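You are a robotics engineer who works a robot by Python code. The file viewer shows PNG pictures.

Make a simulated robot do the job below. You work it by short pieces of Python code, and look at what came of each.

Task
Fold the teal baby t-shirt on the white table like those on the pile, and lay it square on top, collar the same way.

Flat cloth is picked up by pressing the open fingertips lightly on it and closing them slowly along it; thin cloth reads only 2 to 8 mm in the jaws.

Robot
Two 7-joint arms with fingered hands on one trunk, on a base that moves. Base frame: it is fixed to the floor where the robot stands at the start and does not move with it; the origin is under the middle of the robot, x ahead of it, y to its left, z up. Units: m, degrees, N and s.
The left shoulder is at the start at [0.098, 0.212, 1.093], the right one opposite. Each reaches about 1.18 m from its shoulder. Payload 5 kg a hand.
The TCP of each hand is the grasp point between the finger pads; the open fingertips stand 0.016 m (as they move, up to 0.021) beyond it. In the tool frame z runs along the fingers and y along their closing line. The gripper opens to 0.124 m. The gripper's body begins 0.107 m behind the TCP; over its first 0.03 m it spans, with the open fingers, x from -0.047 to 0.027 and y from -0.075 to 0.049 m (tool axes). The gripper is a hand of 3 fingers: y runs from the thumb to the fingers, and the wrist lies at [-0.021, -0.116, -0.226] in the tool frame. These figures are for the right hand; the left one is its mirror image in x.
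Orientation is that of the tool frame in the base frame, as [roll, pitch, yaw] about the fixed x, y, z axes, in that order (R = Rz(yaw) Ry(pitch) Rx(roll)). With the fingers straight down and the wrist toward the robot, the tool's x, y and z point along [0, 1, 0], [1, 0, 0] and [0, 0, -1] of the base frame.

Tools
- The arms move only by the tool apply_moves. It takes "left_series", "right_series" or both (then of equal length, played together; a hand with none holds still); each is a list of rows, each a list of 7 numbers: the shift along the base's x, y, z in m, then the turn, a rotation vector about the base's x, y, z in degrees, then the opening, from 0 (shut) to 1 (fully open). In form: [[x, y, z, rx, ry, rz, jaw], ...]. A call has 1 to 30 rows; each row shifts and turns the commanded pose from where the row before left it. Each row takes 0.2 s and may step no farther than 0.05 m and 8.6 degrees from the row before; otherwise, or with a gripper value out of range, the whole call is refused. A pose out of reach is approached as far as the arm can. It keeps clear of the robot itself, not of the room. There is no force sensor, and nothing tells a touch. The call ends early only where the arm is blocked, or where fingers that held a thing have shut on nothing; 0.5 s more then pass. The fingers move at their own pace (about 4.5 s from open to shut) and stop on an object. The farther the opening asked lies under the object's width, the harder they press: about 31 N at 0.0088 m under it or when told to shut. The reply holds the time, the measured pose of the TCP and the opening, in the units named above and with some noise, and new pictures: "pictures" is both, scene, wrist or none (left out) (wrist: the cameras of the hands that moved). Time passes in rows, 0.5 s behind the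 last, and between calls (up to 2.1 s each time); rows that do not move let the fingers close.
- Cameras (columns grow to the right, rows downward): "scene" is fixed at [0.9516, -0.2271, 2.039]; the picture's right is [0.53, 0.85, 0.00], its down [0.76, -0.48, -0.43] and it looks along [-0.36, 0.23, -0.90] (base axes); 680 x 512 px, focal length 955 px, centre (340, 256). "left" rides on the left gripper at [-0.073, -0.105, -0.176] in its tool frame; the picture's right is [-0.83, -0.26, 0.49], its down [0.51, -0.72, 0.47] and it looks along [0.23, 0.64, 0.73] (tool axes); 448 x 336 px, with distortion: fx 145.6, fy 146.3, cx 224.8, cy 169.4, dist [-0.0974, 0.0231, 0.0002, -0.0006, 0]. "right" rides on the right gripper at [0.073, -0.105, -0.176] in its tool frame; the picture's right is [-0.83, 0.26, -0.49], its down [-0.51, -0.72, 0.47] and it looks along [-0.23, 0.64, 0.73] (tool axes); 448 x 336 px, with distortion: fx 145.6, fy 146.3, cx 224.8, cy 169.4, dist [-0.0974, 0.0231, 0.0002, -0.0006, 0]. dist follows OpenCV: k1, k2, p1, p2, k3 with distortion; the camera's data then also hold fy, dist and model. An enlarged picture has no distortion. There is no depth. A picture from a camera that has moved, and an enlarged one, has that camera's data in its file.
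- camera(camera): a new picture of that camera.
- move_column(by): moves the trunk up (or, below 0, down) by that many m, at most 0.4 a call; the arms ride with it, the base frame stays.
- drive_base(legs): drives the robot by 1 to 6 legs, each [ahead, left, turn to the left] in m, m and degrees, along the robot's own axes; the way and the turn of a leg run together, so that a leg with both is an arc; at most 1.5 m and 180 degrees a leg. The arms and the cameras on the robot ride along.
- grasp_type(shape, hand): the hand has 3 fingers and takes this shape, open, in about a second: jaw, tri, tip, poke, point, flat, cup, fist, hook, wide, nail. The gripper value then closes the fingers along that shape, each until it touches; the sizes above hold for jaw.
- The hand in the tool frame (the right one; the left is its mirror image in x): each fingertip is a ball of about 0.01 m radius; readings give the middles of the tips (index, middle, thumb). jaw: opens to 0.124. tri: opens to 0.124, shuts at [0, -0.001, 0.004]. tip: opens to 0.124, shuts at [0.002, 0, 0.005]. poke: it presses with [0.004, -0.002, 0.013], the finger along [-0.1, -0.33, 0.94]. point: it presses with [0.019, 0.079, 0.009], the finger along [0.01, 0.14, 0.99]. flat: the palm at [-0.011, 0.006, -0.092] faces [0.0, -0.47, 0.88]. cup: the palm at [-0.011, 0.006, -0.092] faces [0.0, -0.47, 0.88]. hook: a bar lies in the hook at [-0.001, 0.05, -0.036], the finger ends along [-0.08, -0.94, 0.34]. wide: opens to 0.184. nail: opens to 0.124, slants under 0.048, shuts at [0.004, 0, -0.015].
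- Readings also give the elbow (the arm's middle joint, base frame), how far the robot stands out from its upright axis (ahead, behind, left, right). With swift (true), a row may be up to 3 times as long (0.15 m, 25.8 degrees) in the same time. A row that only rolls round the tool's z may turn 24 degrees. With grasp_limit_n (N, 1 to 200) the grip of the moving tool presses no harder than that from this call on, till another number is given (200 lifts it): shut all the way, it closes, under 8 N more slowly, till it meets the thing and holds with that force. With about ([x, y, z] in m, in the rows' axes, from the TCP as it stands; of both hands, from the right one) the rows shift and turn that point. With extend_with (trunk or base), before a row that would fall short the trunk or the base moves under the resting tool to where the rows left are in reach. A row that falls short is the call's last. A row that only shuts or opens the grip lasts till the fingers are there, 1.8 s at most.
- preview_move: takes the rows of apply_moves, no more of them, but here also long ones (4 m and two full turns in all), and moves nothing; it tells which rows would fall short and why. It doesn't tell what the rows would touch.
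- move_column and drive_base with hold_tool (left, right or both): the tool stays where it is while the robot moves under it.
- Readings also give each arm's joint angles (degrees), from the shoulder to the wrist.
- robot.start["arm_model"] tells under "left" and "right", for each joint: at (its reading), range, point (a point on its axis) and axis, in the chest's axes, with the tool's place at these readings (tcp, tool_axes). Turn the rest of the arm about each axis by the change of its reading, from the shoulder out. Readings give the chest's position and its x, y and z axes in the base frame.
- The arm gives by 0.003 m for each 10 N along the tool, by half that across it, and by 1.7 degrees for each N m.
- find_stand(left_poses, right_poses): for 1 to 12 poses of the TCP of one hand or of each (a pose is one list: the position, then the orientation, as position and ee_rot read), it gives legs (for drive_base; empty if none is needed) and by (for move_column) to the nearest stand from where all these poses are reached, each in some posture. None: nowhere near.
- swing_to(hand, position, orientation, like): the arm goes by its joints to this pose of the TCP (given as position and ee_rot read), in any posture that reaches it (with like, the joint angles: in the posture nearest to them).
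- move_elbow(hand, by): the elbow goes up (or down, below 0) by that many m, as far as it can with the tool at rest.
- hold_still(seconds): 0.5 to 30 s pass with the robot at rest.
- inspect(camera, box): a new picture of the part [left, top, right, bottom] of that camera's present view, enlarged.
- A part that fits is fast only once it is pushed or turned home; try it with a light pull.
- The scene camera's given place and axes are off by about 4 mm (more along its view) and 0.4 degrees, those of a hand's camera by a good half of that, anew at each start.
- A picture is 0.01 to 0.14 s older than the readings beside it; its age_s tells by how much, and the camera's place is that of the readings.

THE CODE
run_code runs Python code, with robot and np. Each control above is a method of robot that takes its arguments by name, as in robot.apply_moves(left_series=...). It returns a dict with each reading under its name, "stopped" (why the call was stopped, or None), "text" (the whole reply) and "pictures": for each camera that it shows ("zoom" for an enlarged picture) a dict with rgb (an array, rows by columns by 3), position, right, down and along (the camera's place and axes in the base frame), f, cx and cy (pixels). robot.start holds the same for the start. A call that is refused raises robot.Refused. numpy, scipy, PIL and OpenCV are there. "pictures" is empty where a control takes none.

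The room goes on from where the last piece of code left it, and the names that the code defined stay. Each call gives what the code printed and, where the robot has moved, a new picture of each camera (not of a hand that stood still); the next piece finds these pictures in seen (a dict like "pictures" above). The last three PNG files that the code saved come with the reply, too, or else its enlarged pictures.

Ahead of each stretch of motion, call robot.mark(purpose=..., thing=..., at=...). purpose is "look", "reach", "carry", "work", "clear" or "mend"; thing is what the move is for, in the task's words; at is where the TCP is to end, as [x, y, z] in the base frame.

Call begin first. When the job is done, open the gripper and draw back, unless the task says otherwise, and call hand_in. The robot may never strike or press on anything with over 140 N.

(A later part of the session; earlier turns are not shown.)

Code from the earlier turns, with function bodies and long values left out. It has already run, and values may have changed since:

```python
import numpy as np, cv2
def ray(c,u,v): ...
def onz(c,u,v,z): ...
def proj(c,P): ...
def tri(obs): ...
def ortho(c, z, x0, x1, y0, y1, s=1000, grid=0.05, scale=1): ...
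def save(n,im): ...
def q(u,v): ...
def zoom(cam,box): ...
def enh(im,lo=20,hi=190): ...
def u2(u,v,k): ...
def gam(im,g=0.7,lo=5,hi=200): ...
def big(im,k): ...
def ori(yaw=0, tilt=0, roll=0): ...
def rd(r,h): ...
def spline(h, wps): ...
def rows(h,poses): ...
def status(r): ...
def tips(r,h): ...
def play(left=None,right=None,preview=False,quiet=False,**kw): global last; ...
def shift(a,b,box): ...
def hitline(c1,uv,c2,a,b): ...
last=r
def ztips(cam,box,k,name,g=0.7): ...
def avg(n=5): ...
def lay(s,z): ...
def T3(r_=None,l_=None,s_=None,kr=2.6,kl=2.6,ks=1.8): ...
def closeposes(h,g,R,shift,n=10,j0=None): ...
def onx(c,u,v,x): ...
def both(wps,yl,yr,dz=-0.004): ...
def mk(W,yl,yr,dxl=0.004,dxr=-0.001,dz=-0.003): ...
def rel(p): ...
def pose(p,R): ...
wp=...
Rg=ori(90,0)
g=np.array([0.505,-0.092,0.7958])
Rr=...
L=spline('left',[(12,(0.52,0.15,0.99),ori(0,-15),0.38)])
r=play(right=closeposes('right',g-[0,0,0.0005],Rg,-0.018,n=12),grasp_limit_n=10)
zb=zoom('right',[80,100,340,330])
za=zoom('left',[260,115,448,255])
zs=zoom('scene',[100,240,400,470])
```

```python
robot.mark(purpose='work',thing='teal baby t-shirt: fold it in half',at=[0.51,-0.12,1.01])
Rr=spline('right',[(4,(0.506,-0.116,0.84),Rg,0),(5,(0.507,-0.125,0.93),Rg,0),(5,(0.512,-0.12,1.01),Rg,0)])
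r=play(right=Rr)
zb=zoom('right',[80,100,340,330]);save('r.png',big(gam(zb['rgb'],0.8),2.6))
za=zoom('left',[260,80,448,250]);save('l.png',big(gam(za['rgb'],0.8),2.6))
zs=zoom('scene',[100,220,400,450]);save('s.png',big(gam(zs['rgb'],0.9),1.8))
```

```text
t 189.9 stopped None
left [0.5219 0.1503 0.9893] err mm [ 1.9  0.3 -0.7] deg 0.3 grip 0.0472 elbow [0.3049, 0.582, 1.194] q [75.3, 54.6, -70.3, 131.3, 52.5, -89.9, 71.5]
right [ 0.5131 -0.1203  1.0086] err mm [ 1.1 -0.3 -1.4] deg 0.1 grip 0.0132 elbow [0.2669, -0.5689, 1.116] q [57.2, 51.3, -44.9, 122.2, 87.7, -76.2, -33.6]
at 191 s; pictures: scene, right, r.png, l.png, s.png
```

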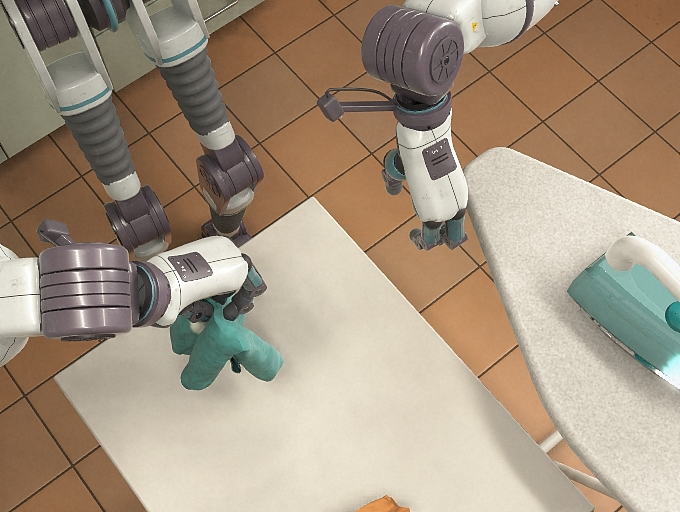

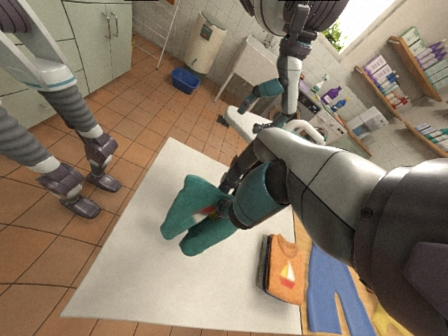

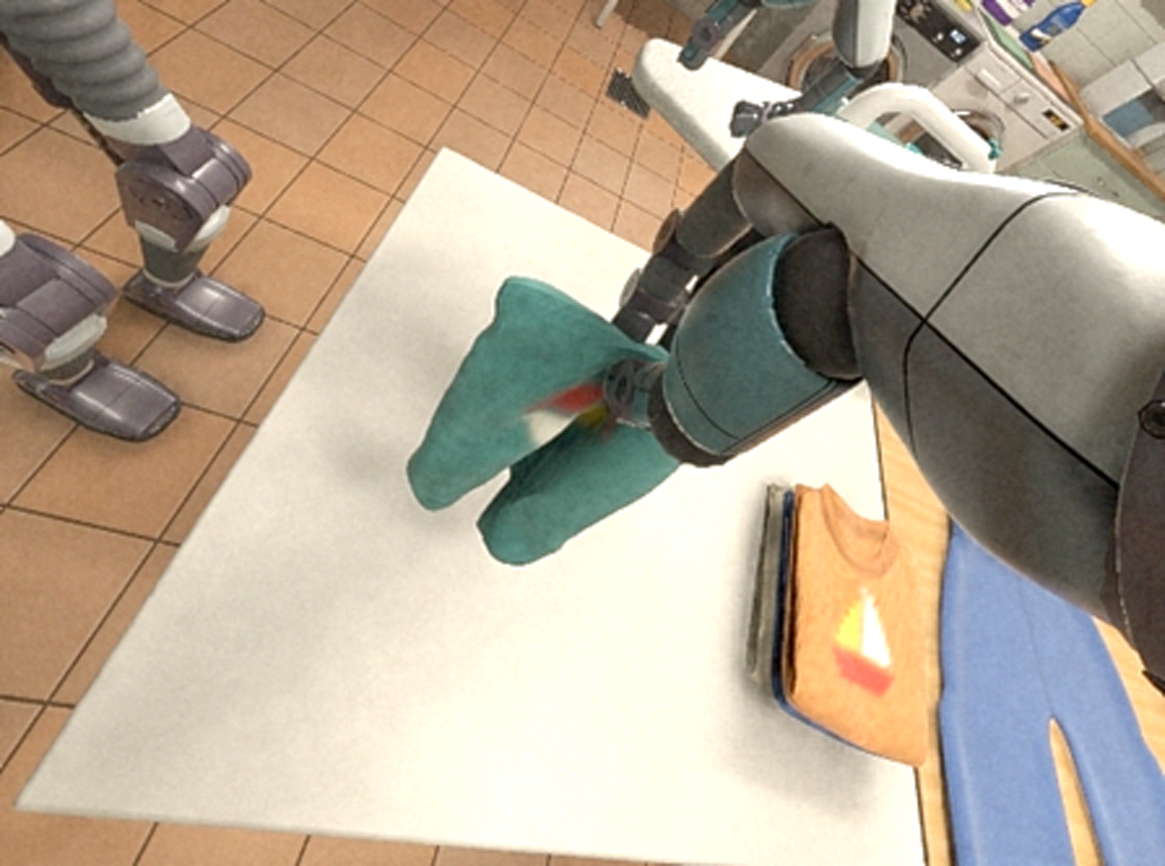

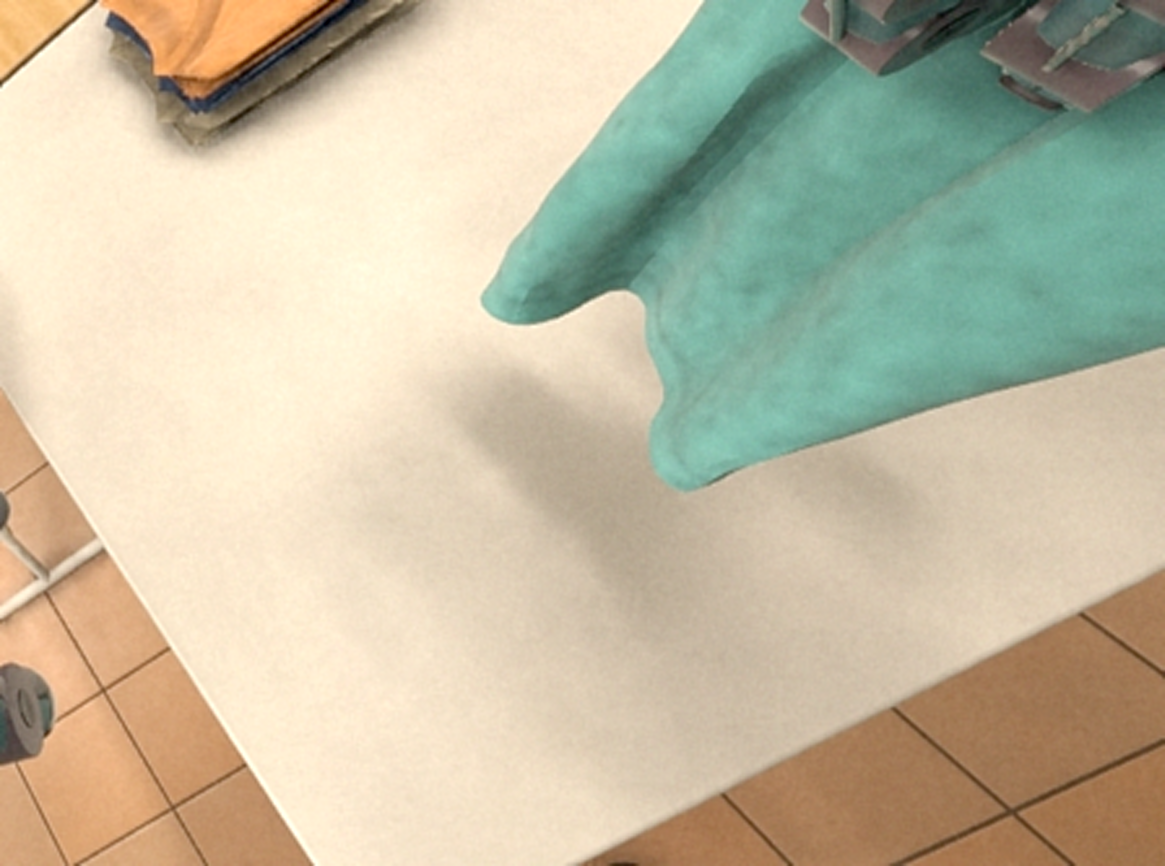

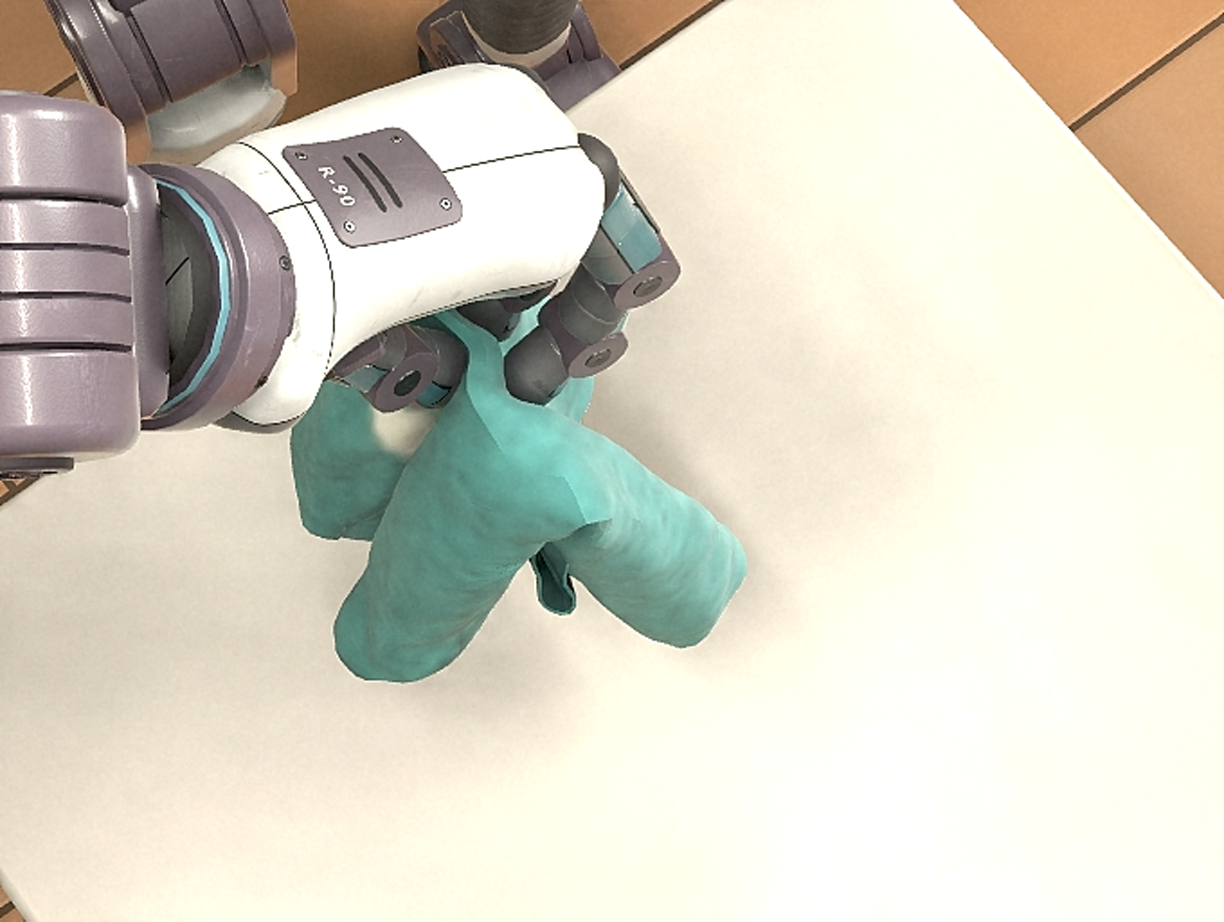

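```python
za=zoom('left',[270,0,448,230]);save('l.png',big(gam(za['rgb'],0.8),2.6));print(za['rgb'].shape)
lf=robot.camera(camera='left')['pictures']['left'];save('lf.png',big(lf['rgb'],2.6))
zb=zoom('right',[145,160,265,270]);save('r.png',big(gam(zb['rgb'],0.7),2.6));print(zb['rgb'].shape)
```

```text
(333, 448, 3)
(333, 448, 3)
at 191 s; pictures: l.png, lf.png, r.png
```

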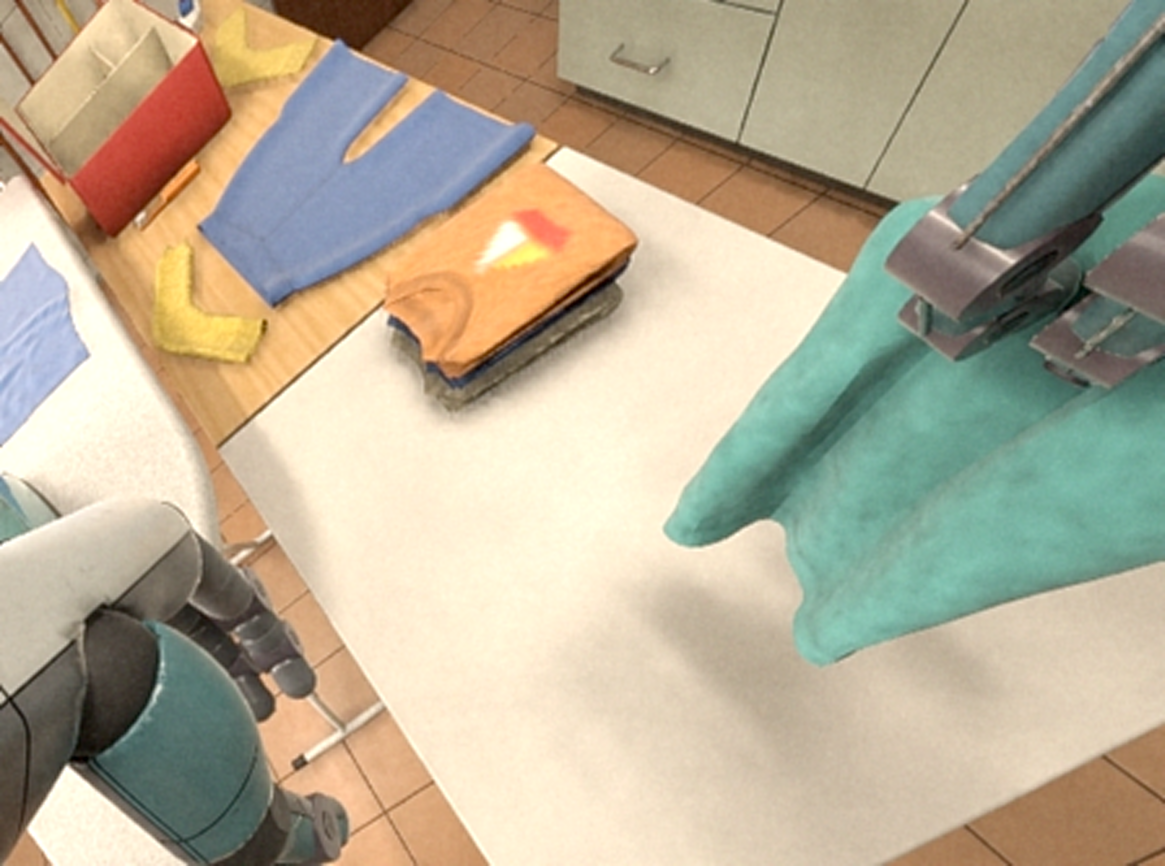

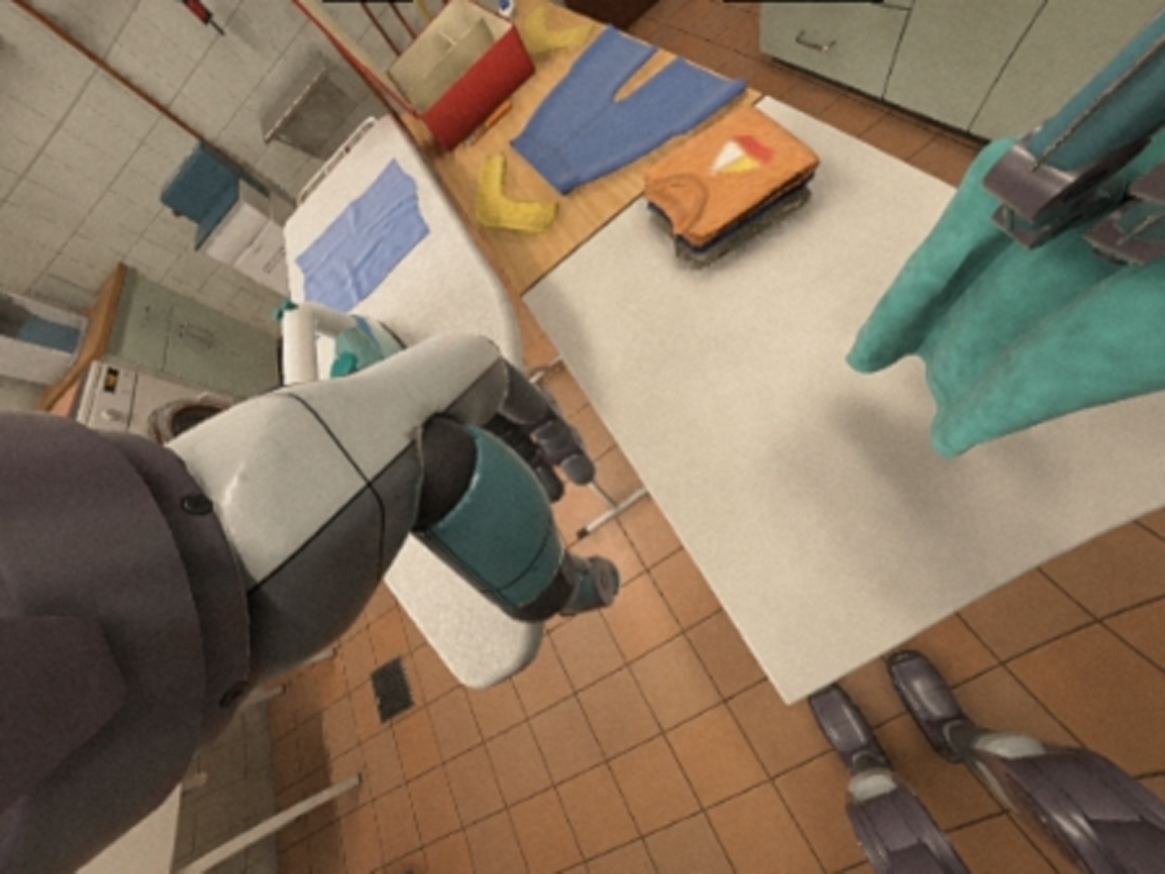

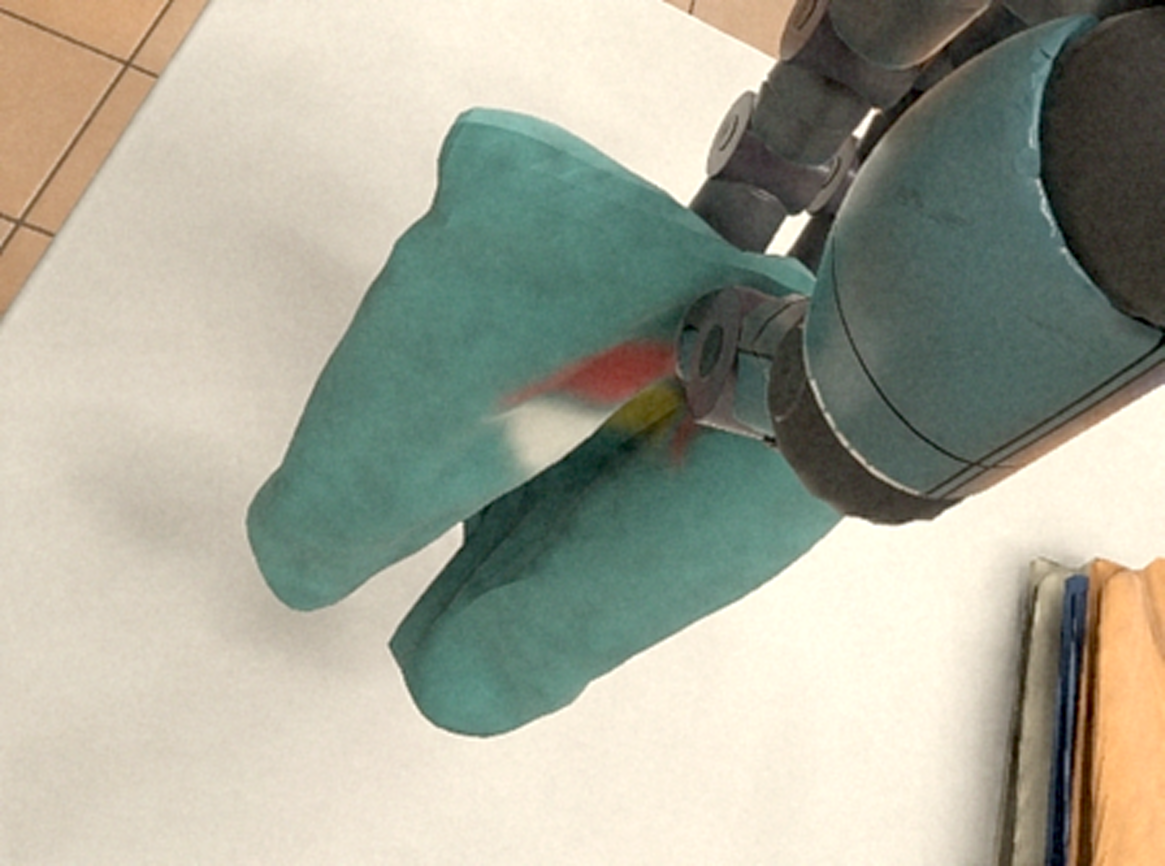

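```python
print('near sh',T3((300,605),None,(335,535)))
print('far sh',T3((480,735),None,(385,680)))
print('far hem',T3(None,(675,535),(740,570)),T3(None,(690,545),(700,640)))
print('near hem',T3(None,(815,660),(588,405)))
print('far crease end',T3(None,(905,205),(600,520)))
def ony(c,u,v,y):
    o,d=ray(c,u,v);return (o+d*(y-o[1])/d[1]).round(3)
def oz(c,u,v,z): return onz(c,u,v,z).round(3)
print('near crease end',[ony(zb,*u2(470,110,2.6),y) for y in (-0.13,-0.12,-0.11)])
print('far crease end',[ony(zs,*u2(600,520,1.8),y) for y in (-0.125,-0.12,-0.115)],[oz(zs,*u2(600,520,1.8),z) for z in (0.97,0.98,0.99)])
print('hem mid',[oz(za,*u2(775,520,2.6),z) for z in (0.85,0.86,0.87)])
print('collar mid',[oz(zb,*u2(462,522,2.6),z) for z in (0.85,0.87,0.89)])
print('sleeve',[oz(zs,*u2(560,610,1.8),z) for z in (0.85,0.87,0.89)])
```

```text
near sh (array([ 0.48  , -0.176 ,  0.8529]), [0.0001, 0.0001])
far sh (array([ 0.5359, -0.1873,  0.8626]), [0.0012, 0.0012])
far hem (array([ 0.5613, -0.0706,  0.8537]), [0.0005, 0.0005]) (array([ 0.5619, -0.0898,  0.8148]), [0.0012, 0.0012])
near hem (array([ 0.4721, -0.0837,  0.8335]), [0.0054, 0.0054])
far crease end (array([ 0.5769, -0.1168,  1.0058]), [0.0005, 0.0005])
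near crease end [array([ 0.447, -0.13 ,  1.031]), array([ 0.447, -0.12 ,  1.016]), array([ 0.448, -0.11 ,  1.   ])]
far crease end [array([ 0.606, -0.125,  1.085]), array([ 0.589, -0.12 ,  1.038]), array([ 0.572, -0.115,  0.992])] [array([ 0.564, -0.113,  0.97 ]), array([ 0.568, -0.114,  0.98 ]), array([ 0.572, -0.115,  0.99 ])]
hem mid [array([ 0.542, -0.115,  0.85 ]), array([ 0.539, -0.109,  0.86 ]), array([ 0.537, -0.103,  0.87 ])]
collar mid [array([ 0.512, -0.14 ,  0.85 ]), array([ 0.507, -0.145,  0.87 ]), array([ 0.503, -0.15 ,  0.89 ])]
sleeve [array([ 0.541, -0.126,  0.85 ]), array([ 0.548, -0.128,  0.87 ]), array([ 0.555, -0.13 ,  0.89 ])]
at 191 s; pictures: none, as the robot has not moved
```

```python
tgt=np.array([0.848,-0.015,1.04])
Rr=spline('right',[(7,(0.58,-0.115,1.035),ori(48,0),0),(7,(0.68,-0.09,1.05),ori(0,-3),0),(7,(0.78,-0.05,1.05),ori(-48,-10),0),(8,tgt,ori(-91,-22),0)])
r=play(right=Rr,preview=True)
assert 'every row' in r['text']
robot.mark(purpose='carry',thing='teal baby t-shirt: to the pile, collar turned like the others',at=[0.848,-0.195,0.865])
r=play(right=Rr)
zb=zoom('right',[100,130,300,300]);save('r.png',big(gam(zb['rgb'],0.8),2.6))
za=zoom('left',[200,0,360,130]);save('l.png',big(gam(za['rgb'],0.8),2.6))
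```

```text
right rows 29 max step 0.017 7.2
every row is in reach
right fingertips at the last pose, as now bent (base frame): [[0.858, -0.025, 1.031], [0.833, -0.026, 1.03], [0.85, -0.006, 1.042]]
t 197.5 stopped None
left [0.5216 0.1502 0.9888] err mm [ 1.6  0.2 -1.2] deg 0.3 grip 0.0472 elbow [0.3049, 0.582, 1.194] q [75.2, 54.5, -70.4, 131.2, 52.5, -89.9, 71.5]
right [ 0.8491 -0.0154  1.0384] err mm [ 1.1 -0.4 -1.6] deg 0.1 grip 0.0084 elbow [0.4951, -0.275, 1.2154] q [88.7, 11.4, -63.2, 62.7, 52.8, -112.3, 132.3]
at 199 s; pictures: scene, right, r.png, l.png
```

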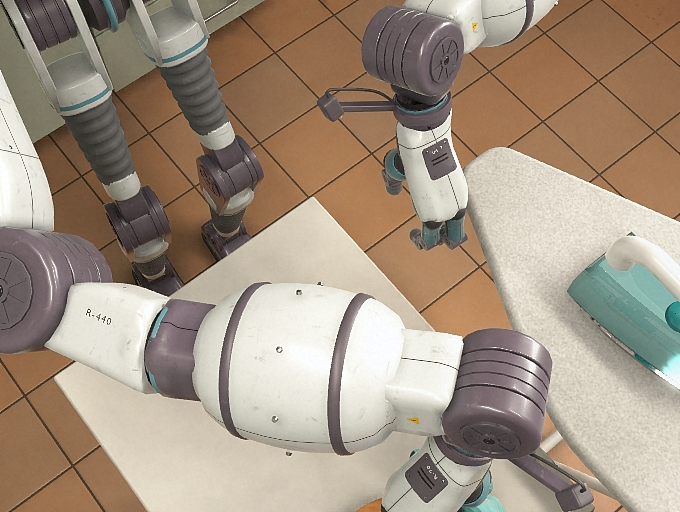

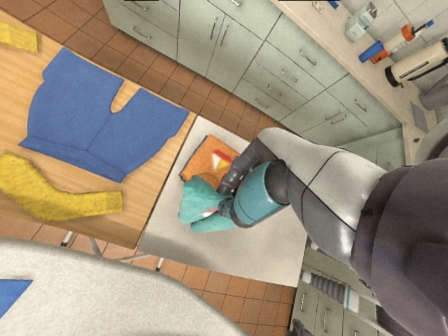

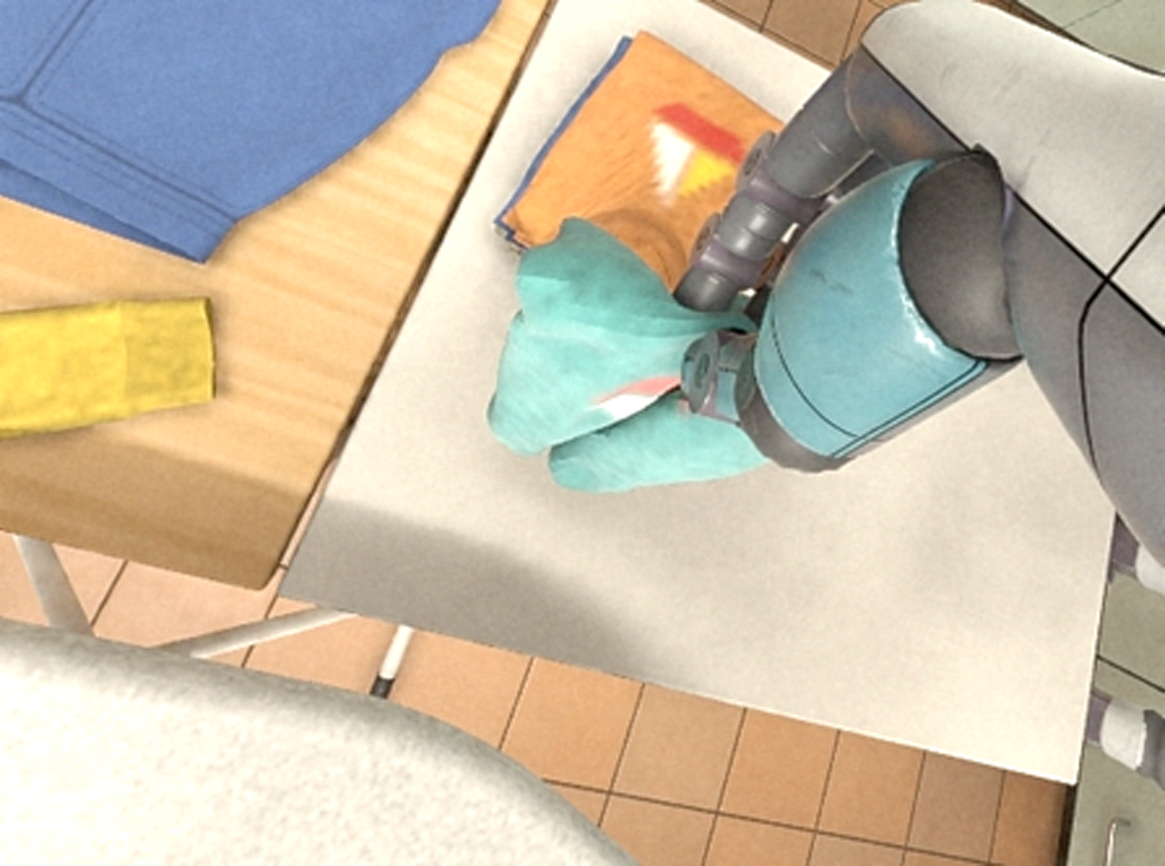

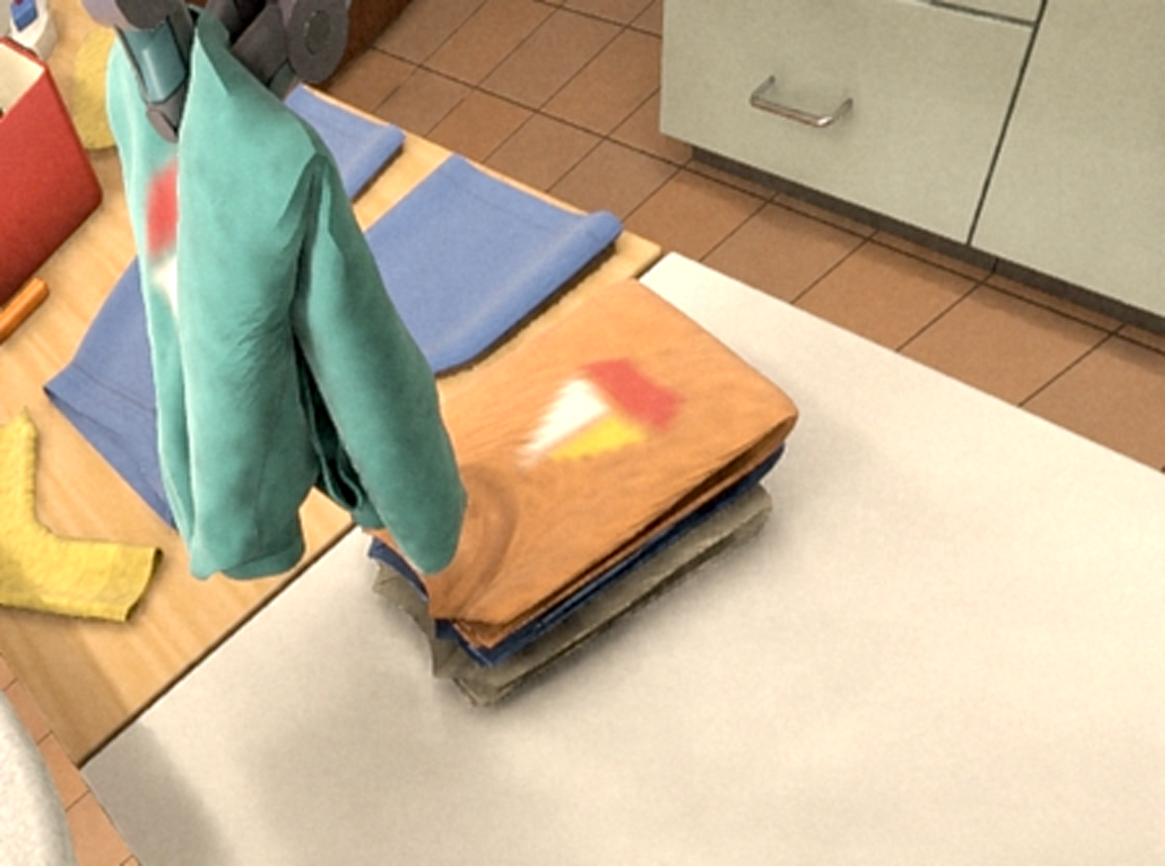

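```python
print('pile far fold corner',T3((640,33),(630,281)))
print('hull far-top',T3((652,113),(583,372)),'hull far-bottom',T3((678,103),(628,359)))
print('mast top',T3((665,200),(525,457)))
print('far sh (near robot)',T3((570,485),(235,578)))
print('sh far side',T3((515,450),(195,565)))
def onx(c,u,v,x):
    o,d=ray(c,u,v);return (o+d*(x-o[0])/d[0]).round(3)
print('hem corner near robot',[onx(za,*u2(440,570,2.6),x) for x in (0.79,0.80,0.81)])
print('crease end near robot',[onx(za,*u2(318,150,2.6),x) for x in (0.78,0.785,0.79)])
print('far-side things',[oz(zb,*u2(575,220,2.6),z) for z in (0.87,0.88,1.0,1.02)],[oz(zb,*u2(522,265,2.6),z) for z in (0.87,0.88,1.0,1.02)])
B=(0.74,0.96,-0.25,0.01)
save('op.png',np.hstack([ortho(zb,0.83,*B,2500,grid=0.02),ortho(za,0.832,*B,2500,grid=0.02)]))
print(last['right_fingertips'])
```

```text
pile far fold corner (array([ 0.9102, -0.1997,  0.8373]), [0.0025, 0.0025])
hull far-top (array([ 0.8786, -0.1555,  0.8373]), [0.0022, 0.0022]) hull far-bottom (array([ 0.8667, -0.1716,  0.8374]), [0.0026, 0.0026])
mast top (array([ 0.8468, -0.1064,  0.845 ]), [0.0016, 0.0016])
far sh (near robot) (array([0.8352, 0.0495, 0.9015]), [0.0074, 0.0074])
sh far side (array([0.8662, 0.0535, 0.8954]), [0.0, 0.0])
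hem corner near robot [array([ 0.79 , -0.036,  0.873]), array([ 0.8  , -0.039,  0.864]), array([ 0.81 , -0.043,  0.854])]
crease end near robot [array([ 0.78 , -0.025,  1.036]), array([ 0.785, -0.026,  1.034]), array([ 0.79 , -0.028,  1.032])]
far-side things [array([ 0.892, -0.062,  0.87 ]), array([ 0.892, -0.059,  0.88 ]), array([ 0.902, -0.035,  1.   ]), array([ 0.904, -0.031,  1.02 ])] [array([ 0.904, -0.027,  0.87 ]), array([ 0.905, -0.026,  0.88 ]), array([ 0.911, -0.012,  1.   ]), array([ 0.912, -0.01 ,  1.02 ])]
[[0.0071, 0.0109, 0.0041], [-0.0157, 0.0111, 0.0034], [-0.0016, -0.0092, 0.0007]]
at 199 s; pictures: op.png
```

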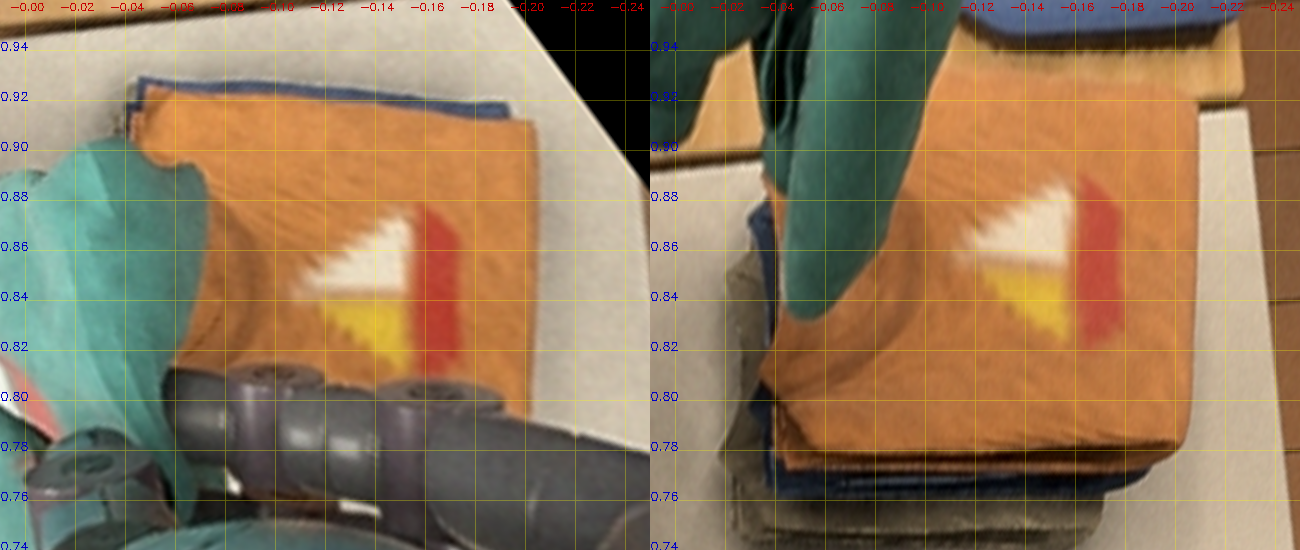

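```python
Y=-91.5
wp=[(3,(0.846,-0.012,1.012),ori(Y,-26),0),(3,(0.845,-0.045,0.998),ori(Y,-29),0),(3,(0.844,-0.095,0.982),ori(Y,-33),0),(3,(0.843,-0.139,0.951),ori(Y,-36),0),(3,(0.842,-0.170,0.908),ori(Y,-39),0),(4,(0.841,-0.190,0.872),ori(Y,-41),0)]
Rr=spline('right',wp)
r=play(right=Rr,preview=True)
assert 'every row' in r['text']
r=play(right=Rr)
zb=zoom('right',[90,150,320,336]);save('r.png',big(gam(zb['rgb'],0.9),2.6))
za=zoom('left',[225,20,345,115]);save('l.png',big(gam(za['rgb'],0.9),2.6))
```

```text
right rows 19 max step 0.019 1.6
every row is in reach
right fingertips at the last pose, as now bent (base frame): [[0.851, -0.196, 0.861], [0.827, -0.196, 0.861], [0.841, -0.183, 0.876]]
t 204.5 stopped None
left [0.522  0.1503 0.9893] err mm [ 2.   0.3 -0.7] deg 0.3 grip 0.0472 elbow [0.306, 0.5819, 1.1939] q [75.4, 54.6, -70.2, 131.4, 52.5, -90.0, 71.6]
right [ 0.8433 -0.1902  0.871 ] err mm [ 2.3 -0.2 -1. ] deg 0.2 grip 0.0084 elbow [0.4121, -0.42, 1.1242] q [73.4, 29.3, -56.2, 64.8, 61.5, -89.9, 118.0]
at 205 s; pictures: scene, right, r.png, l.png
```

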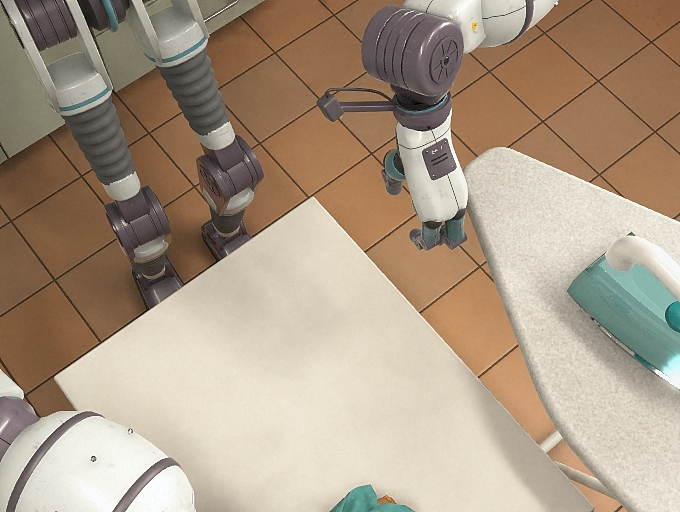

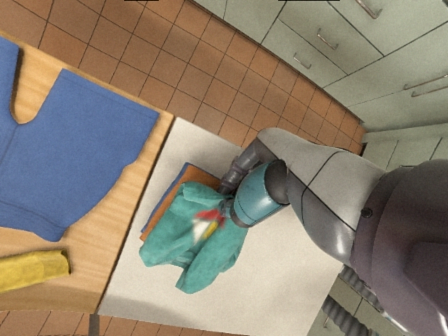

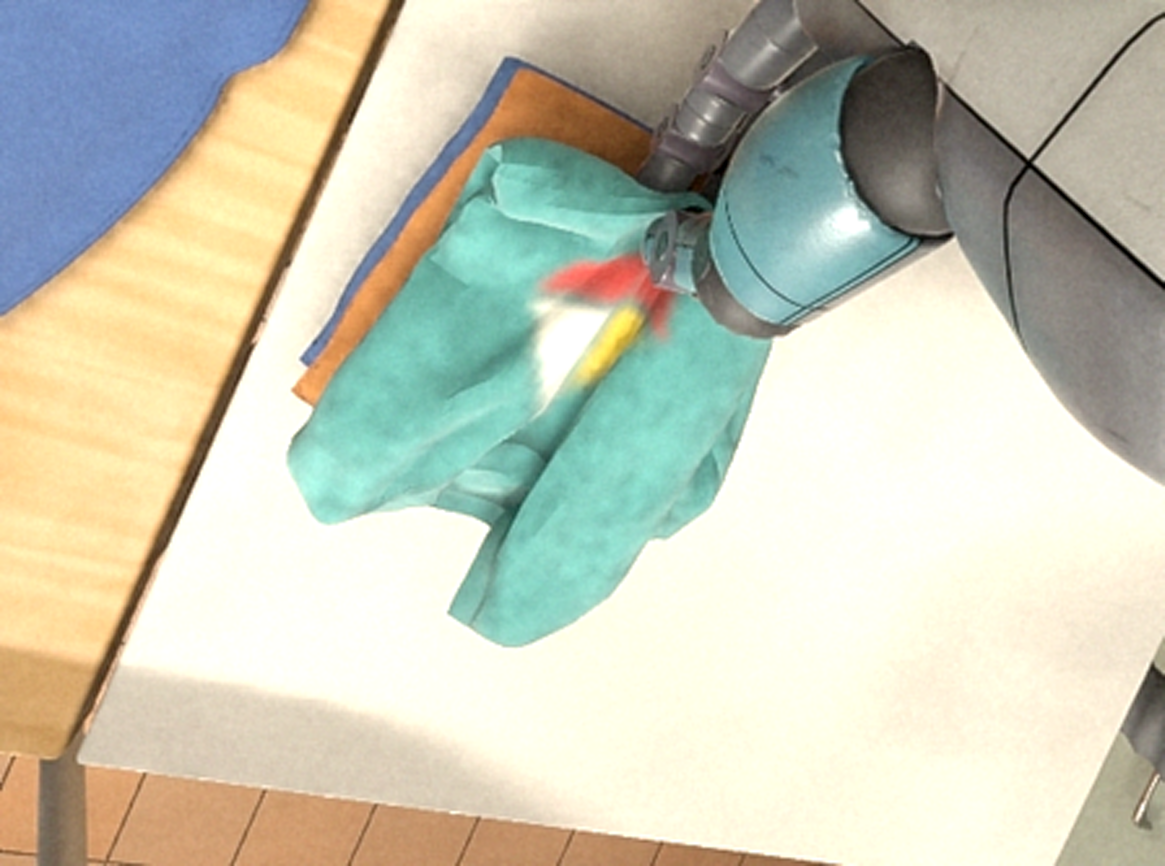

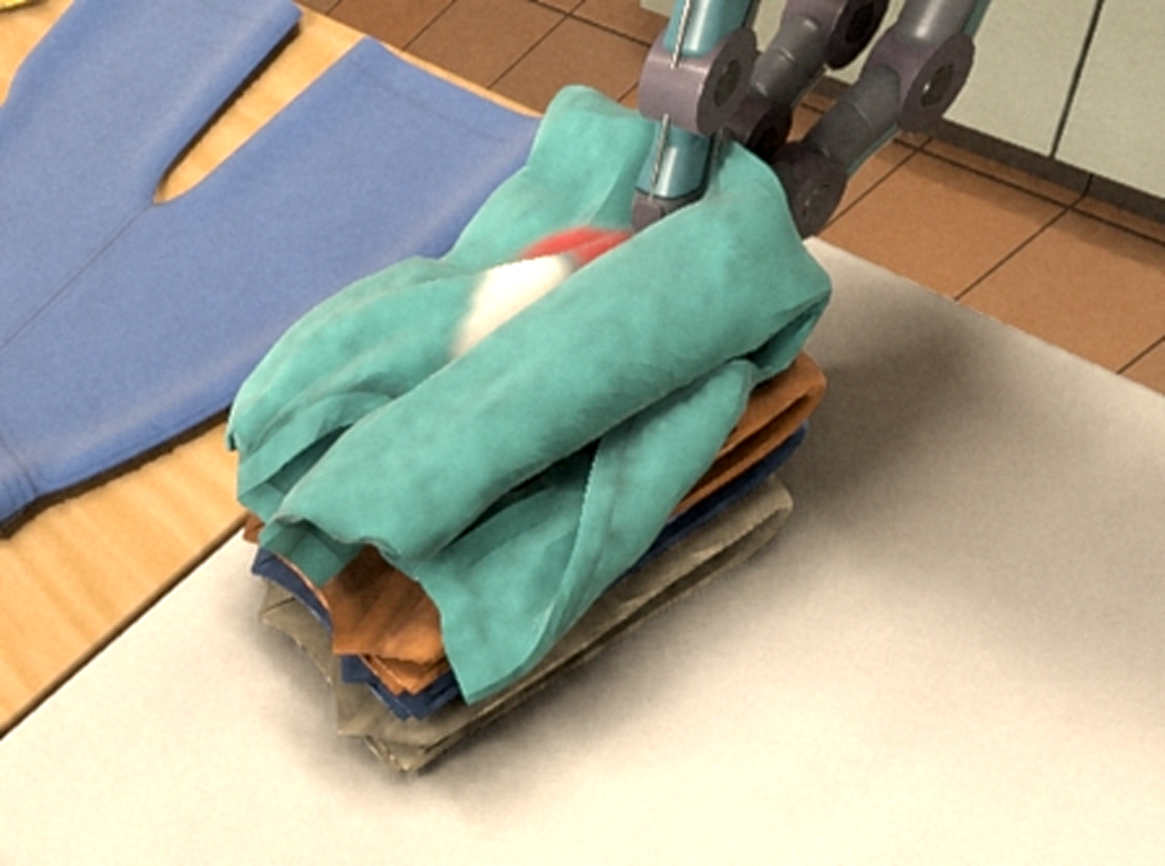

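```python
zs=zoom('scene',[300,440,450,512]);save('s.png',big(gam(zs['rgb'],0.9),1.8))
B=(0.72,0.96,-0.25,0.03)
save('op.png',np.hstack([ortho(zb,0.85,*B,2500,grid=0.02),ortho(za,0.85,*B,2500,grid=0.02)]))
print('near collar tip',T3((449,613),(262,545)))
print('far collar tip',T3((330,523),(238,500)))
print('hem corner near',T3((665,538),(465,700)))
print('mast top',T3((535,418),(452,358)))
print('crease far end',T3((498,147),(570,88)))
```

```text
near collar tip (array([ 0.8403, -0.0272,  0.8662]), [0.0006, 0.0006])
far collar tip (array([ 0.8896, -0.0345,  0.8511]), [0.0024, 0.0024])
hem corner near (array([ 0.7575, -0.0558,  0.8317]), [0.0004, 0.0004])
mast top (array([ 0.8508, -0.1091,  0.8732]), [0.0005, 0.0005])
crease far end (array([ 0.9073, -0.1878,  0.885 ]), [0.0003, 0.0003])
at 205 s; pictures: s.png, op.png
```

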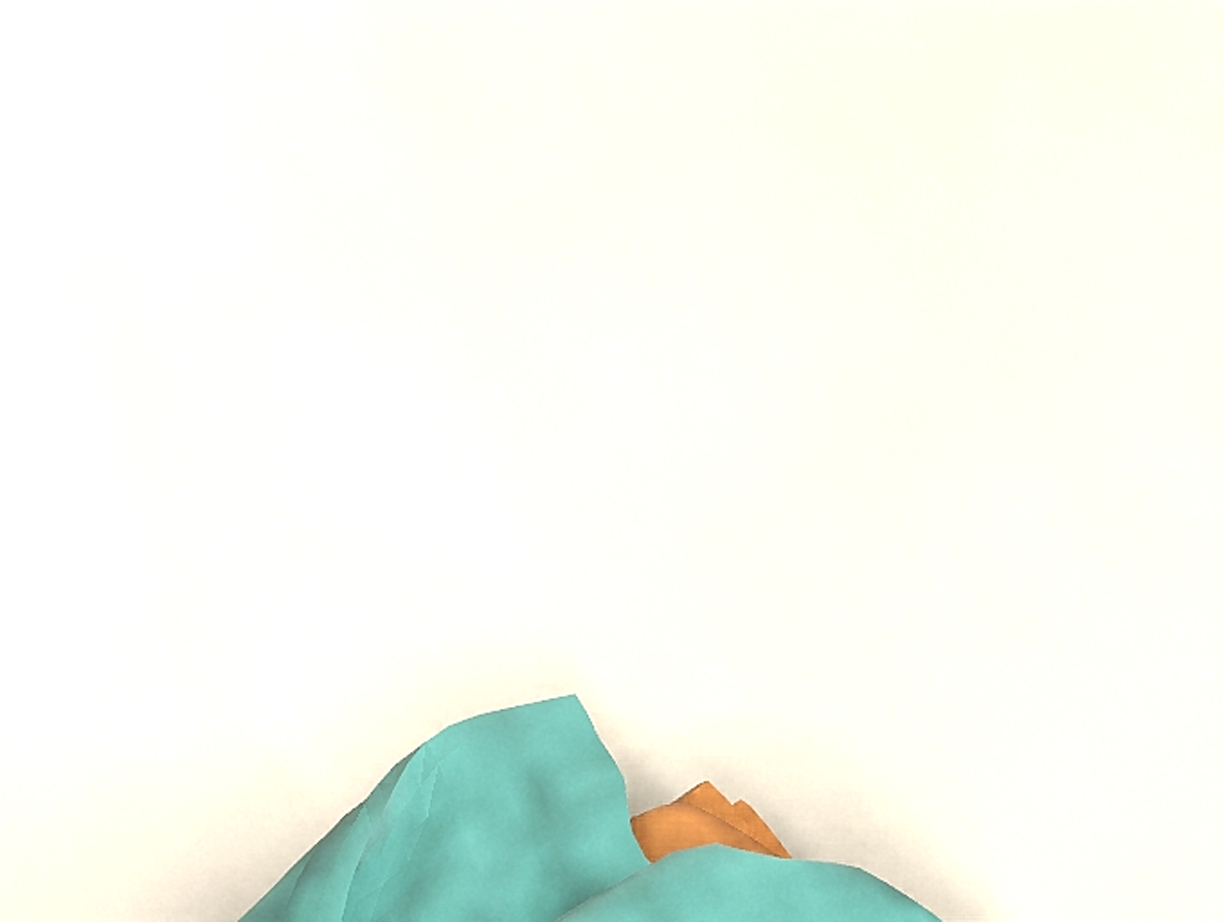

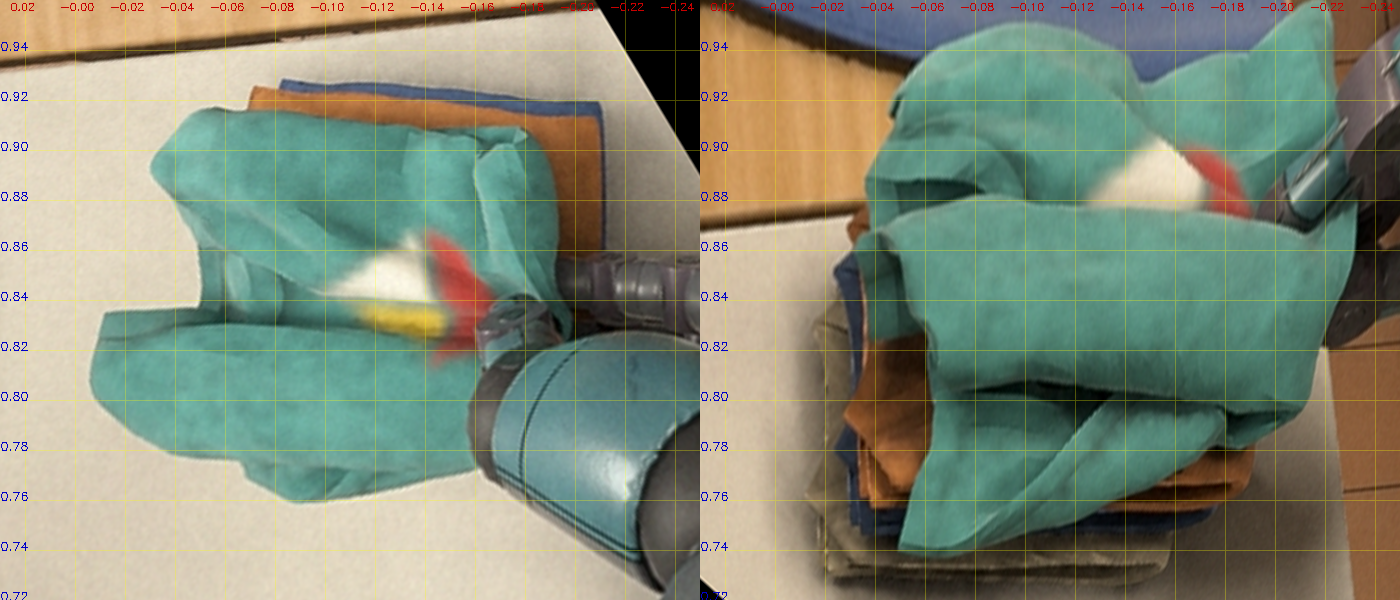

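```python
def chain(h,wps):
    return [(np.array(p,float),R,j) for p,R,j in wps]
Rr=chain('right',[((0.75,-0.2,0.95),ori(-60,-20),0.4),((0.65,-0.2,0.92),ori(0,0),0.4),((0.62,-0.15,0.88),ori(60,0),0.4),((0.62,-0.10,0.80),ori(90,2),0.4),((0.62,-0.10,1.03),ori(90,2),0),((0.75,-0.05,1.04),ori(90,10),0),((0.89,-0.03,1.03),ori(90,15),0),((0.89,-0.19,0.87),ori(90,30),0)])
L=chain('left',[((0.52,0.15,0.99),ori(0,-15),0.4),((0.52,0.1,0.95),ori(-40,0),0.4),((0.52,0.0,0.88),ori(-80,0),0.4),((0.523,-0.10,0.80),ori(-90,2),0.4),((0.523,-0.10,1.03),ori(-90,2),0),((0.653,-0.05,1.04),ori(-90,-10),0),((0.793,-0.03,1.03),ori(-90,-15),0),((0.793,-0.19,0.87),ori(-90,-30),0)])
r=play(left=L,right=Rr,preview=True)
fs=robot.find_stand(left_poses=[pose(p,R) for p,R,j in L[3:]],right_poses=[pose(p,R) for p,R,j in Rr[3:]]);print(fs['text'])
```

```text
left rows 8 max step 0.230 42.6
right rows 8 max step 0.230 62.9
right hand would fall short: row 8 (row 8: the arm is stretched; short by 0.074 m and 5.0 degrees; the last pose is in reach with the trunk moved by -0.05 m; with extend_with the robot looks for a place from which the rows are in reach)
left fingertips at the last pose, as now bent (base frame): [[0.787, -0.216, 0.849], [0.811, -0.217, 0.848], [0.795, -0.159, 0.884]]
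right fingertips at the last pose, as now bent (base frame): [[0.884, -0.179, 0.871], [0.908, -0.179, 0.872], [0.894, -0.198, 0.863]]
legs: [[0.075, -0.075, 0.0]]
by: -0.3
at 205 s; pictures: scene
```

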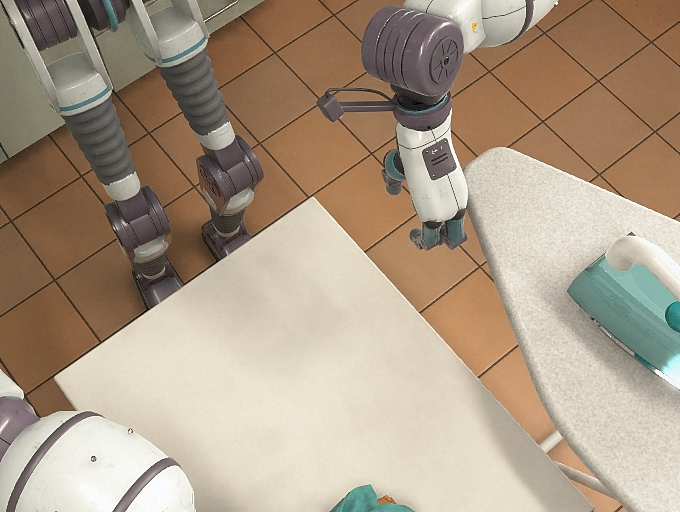

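```python
for sp in (0.02,0.06,0.08,0.097):
    Rr=chain('right',[((0.75,-0.2,0.95),ori(-60,-20),0.4),((0.65,-0.2,0.92),ori(0,0),0.4),((0.62,-0.15,0.88),ori(60,0),0.4),((0.62,-0.10,0.80),ori(90,2),0.4),((0.62,-0.10,0.80),ori(90,2),0.4)])
    L=chain('left',[((0.52,0.15,0.99),ori(0,-15),0.4),((0.52,0.1,0.95),ori(-40,0),0.4),((0.52,0.0,0.88),ori(-80,0),0.4),((0.5,-0.10,0.80),ori(-90,2),0.4),((0.62-sp,-0.10,0.80),ori(-90,2),0.4)])
    r=robot.preview_move(left_series=rows('left',L),right_series=rows('right',Rr));print(sp,r['text'].split('\n')[:-2])
```

```text
0.02 ['every row is in reach']
0.06 ['every row is in reach']
0.08 ['every row is in reach']
0.097 ['every row is in reach']
at 205 s; pictures: scene
```

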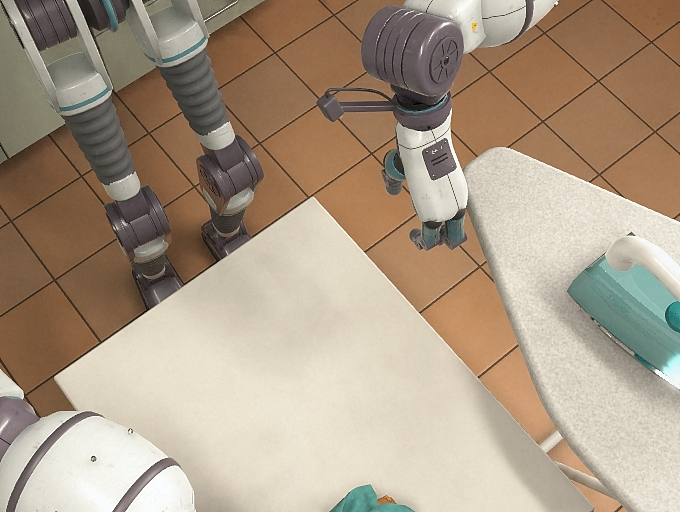

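```python
za=zoom('left',[240,50,310,110]);save('l.png',big(gam(za['rgb'],0.9),2.6))
zb=zoom('right',[150,205,270,300]);save('r.png',big(gam(zb['rgb'],1.0),2.6))
zs=zoom('scene',[310,450,430,512]);save('s.png',big(gam(zs['rgb'],1.2),1.8))
```

```text
at 205 s; pictures: l.png, r.png, s.png
```

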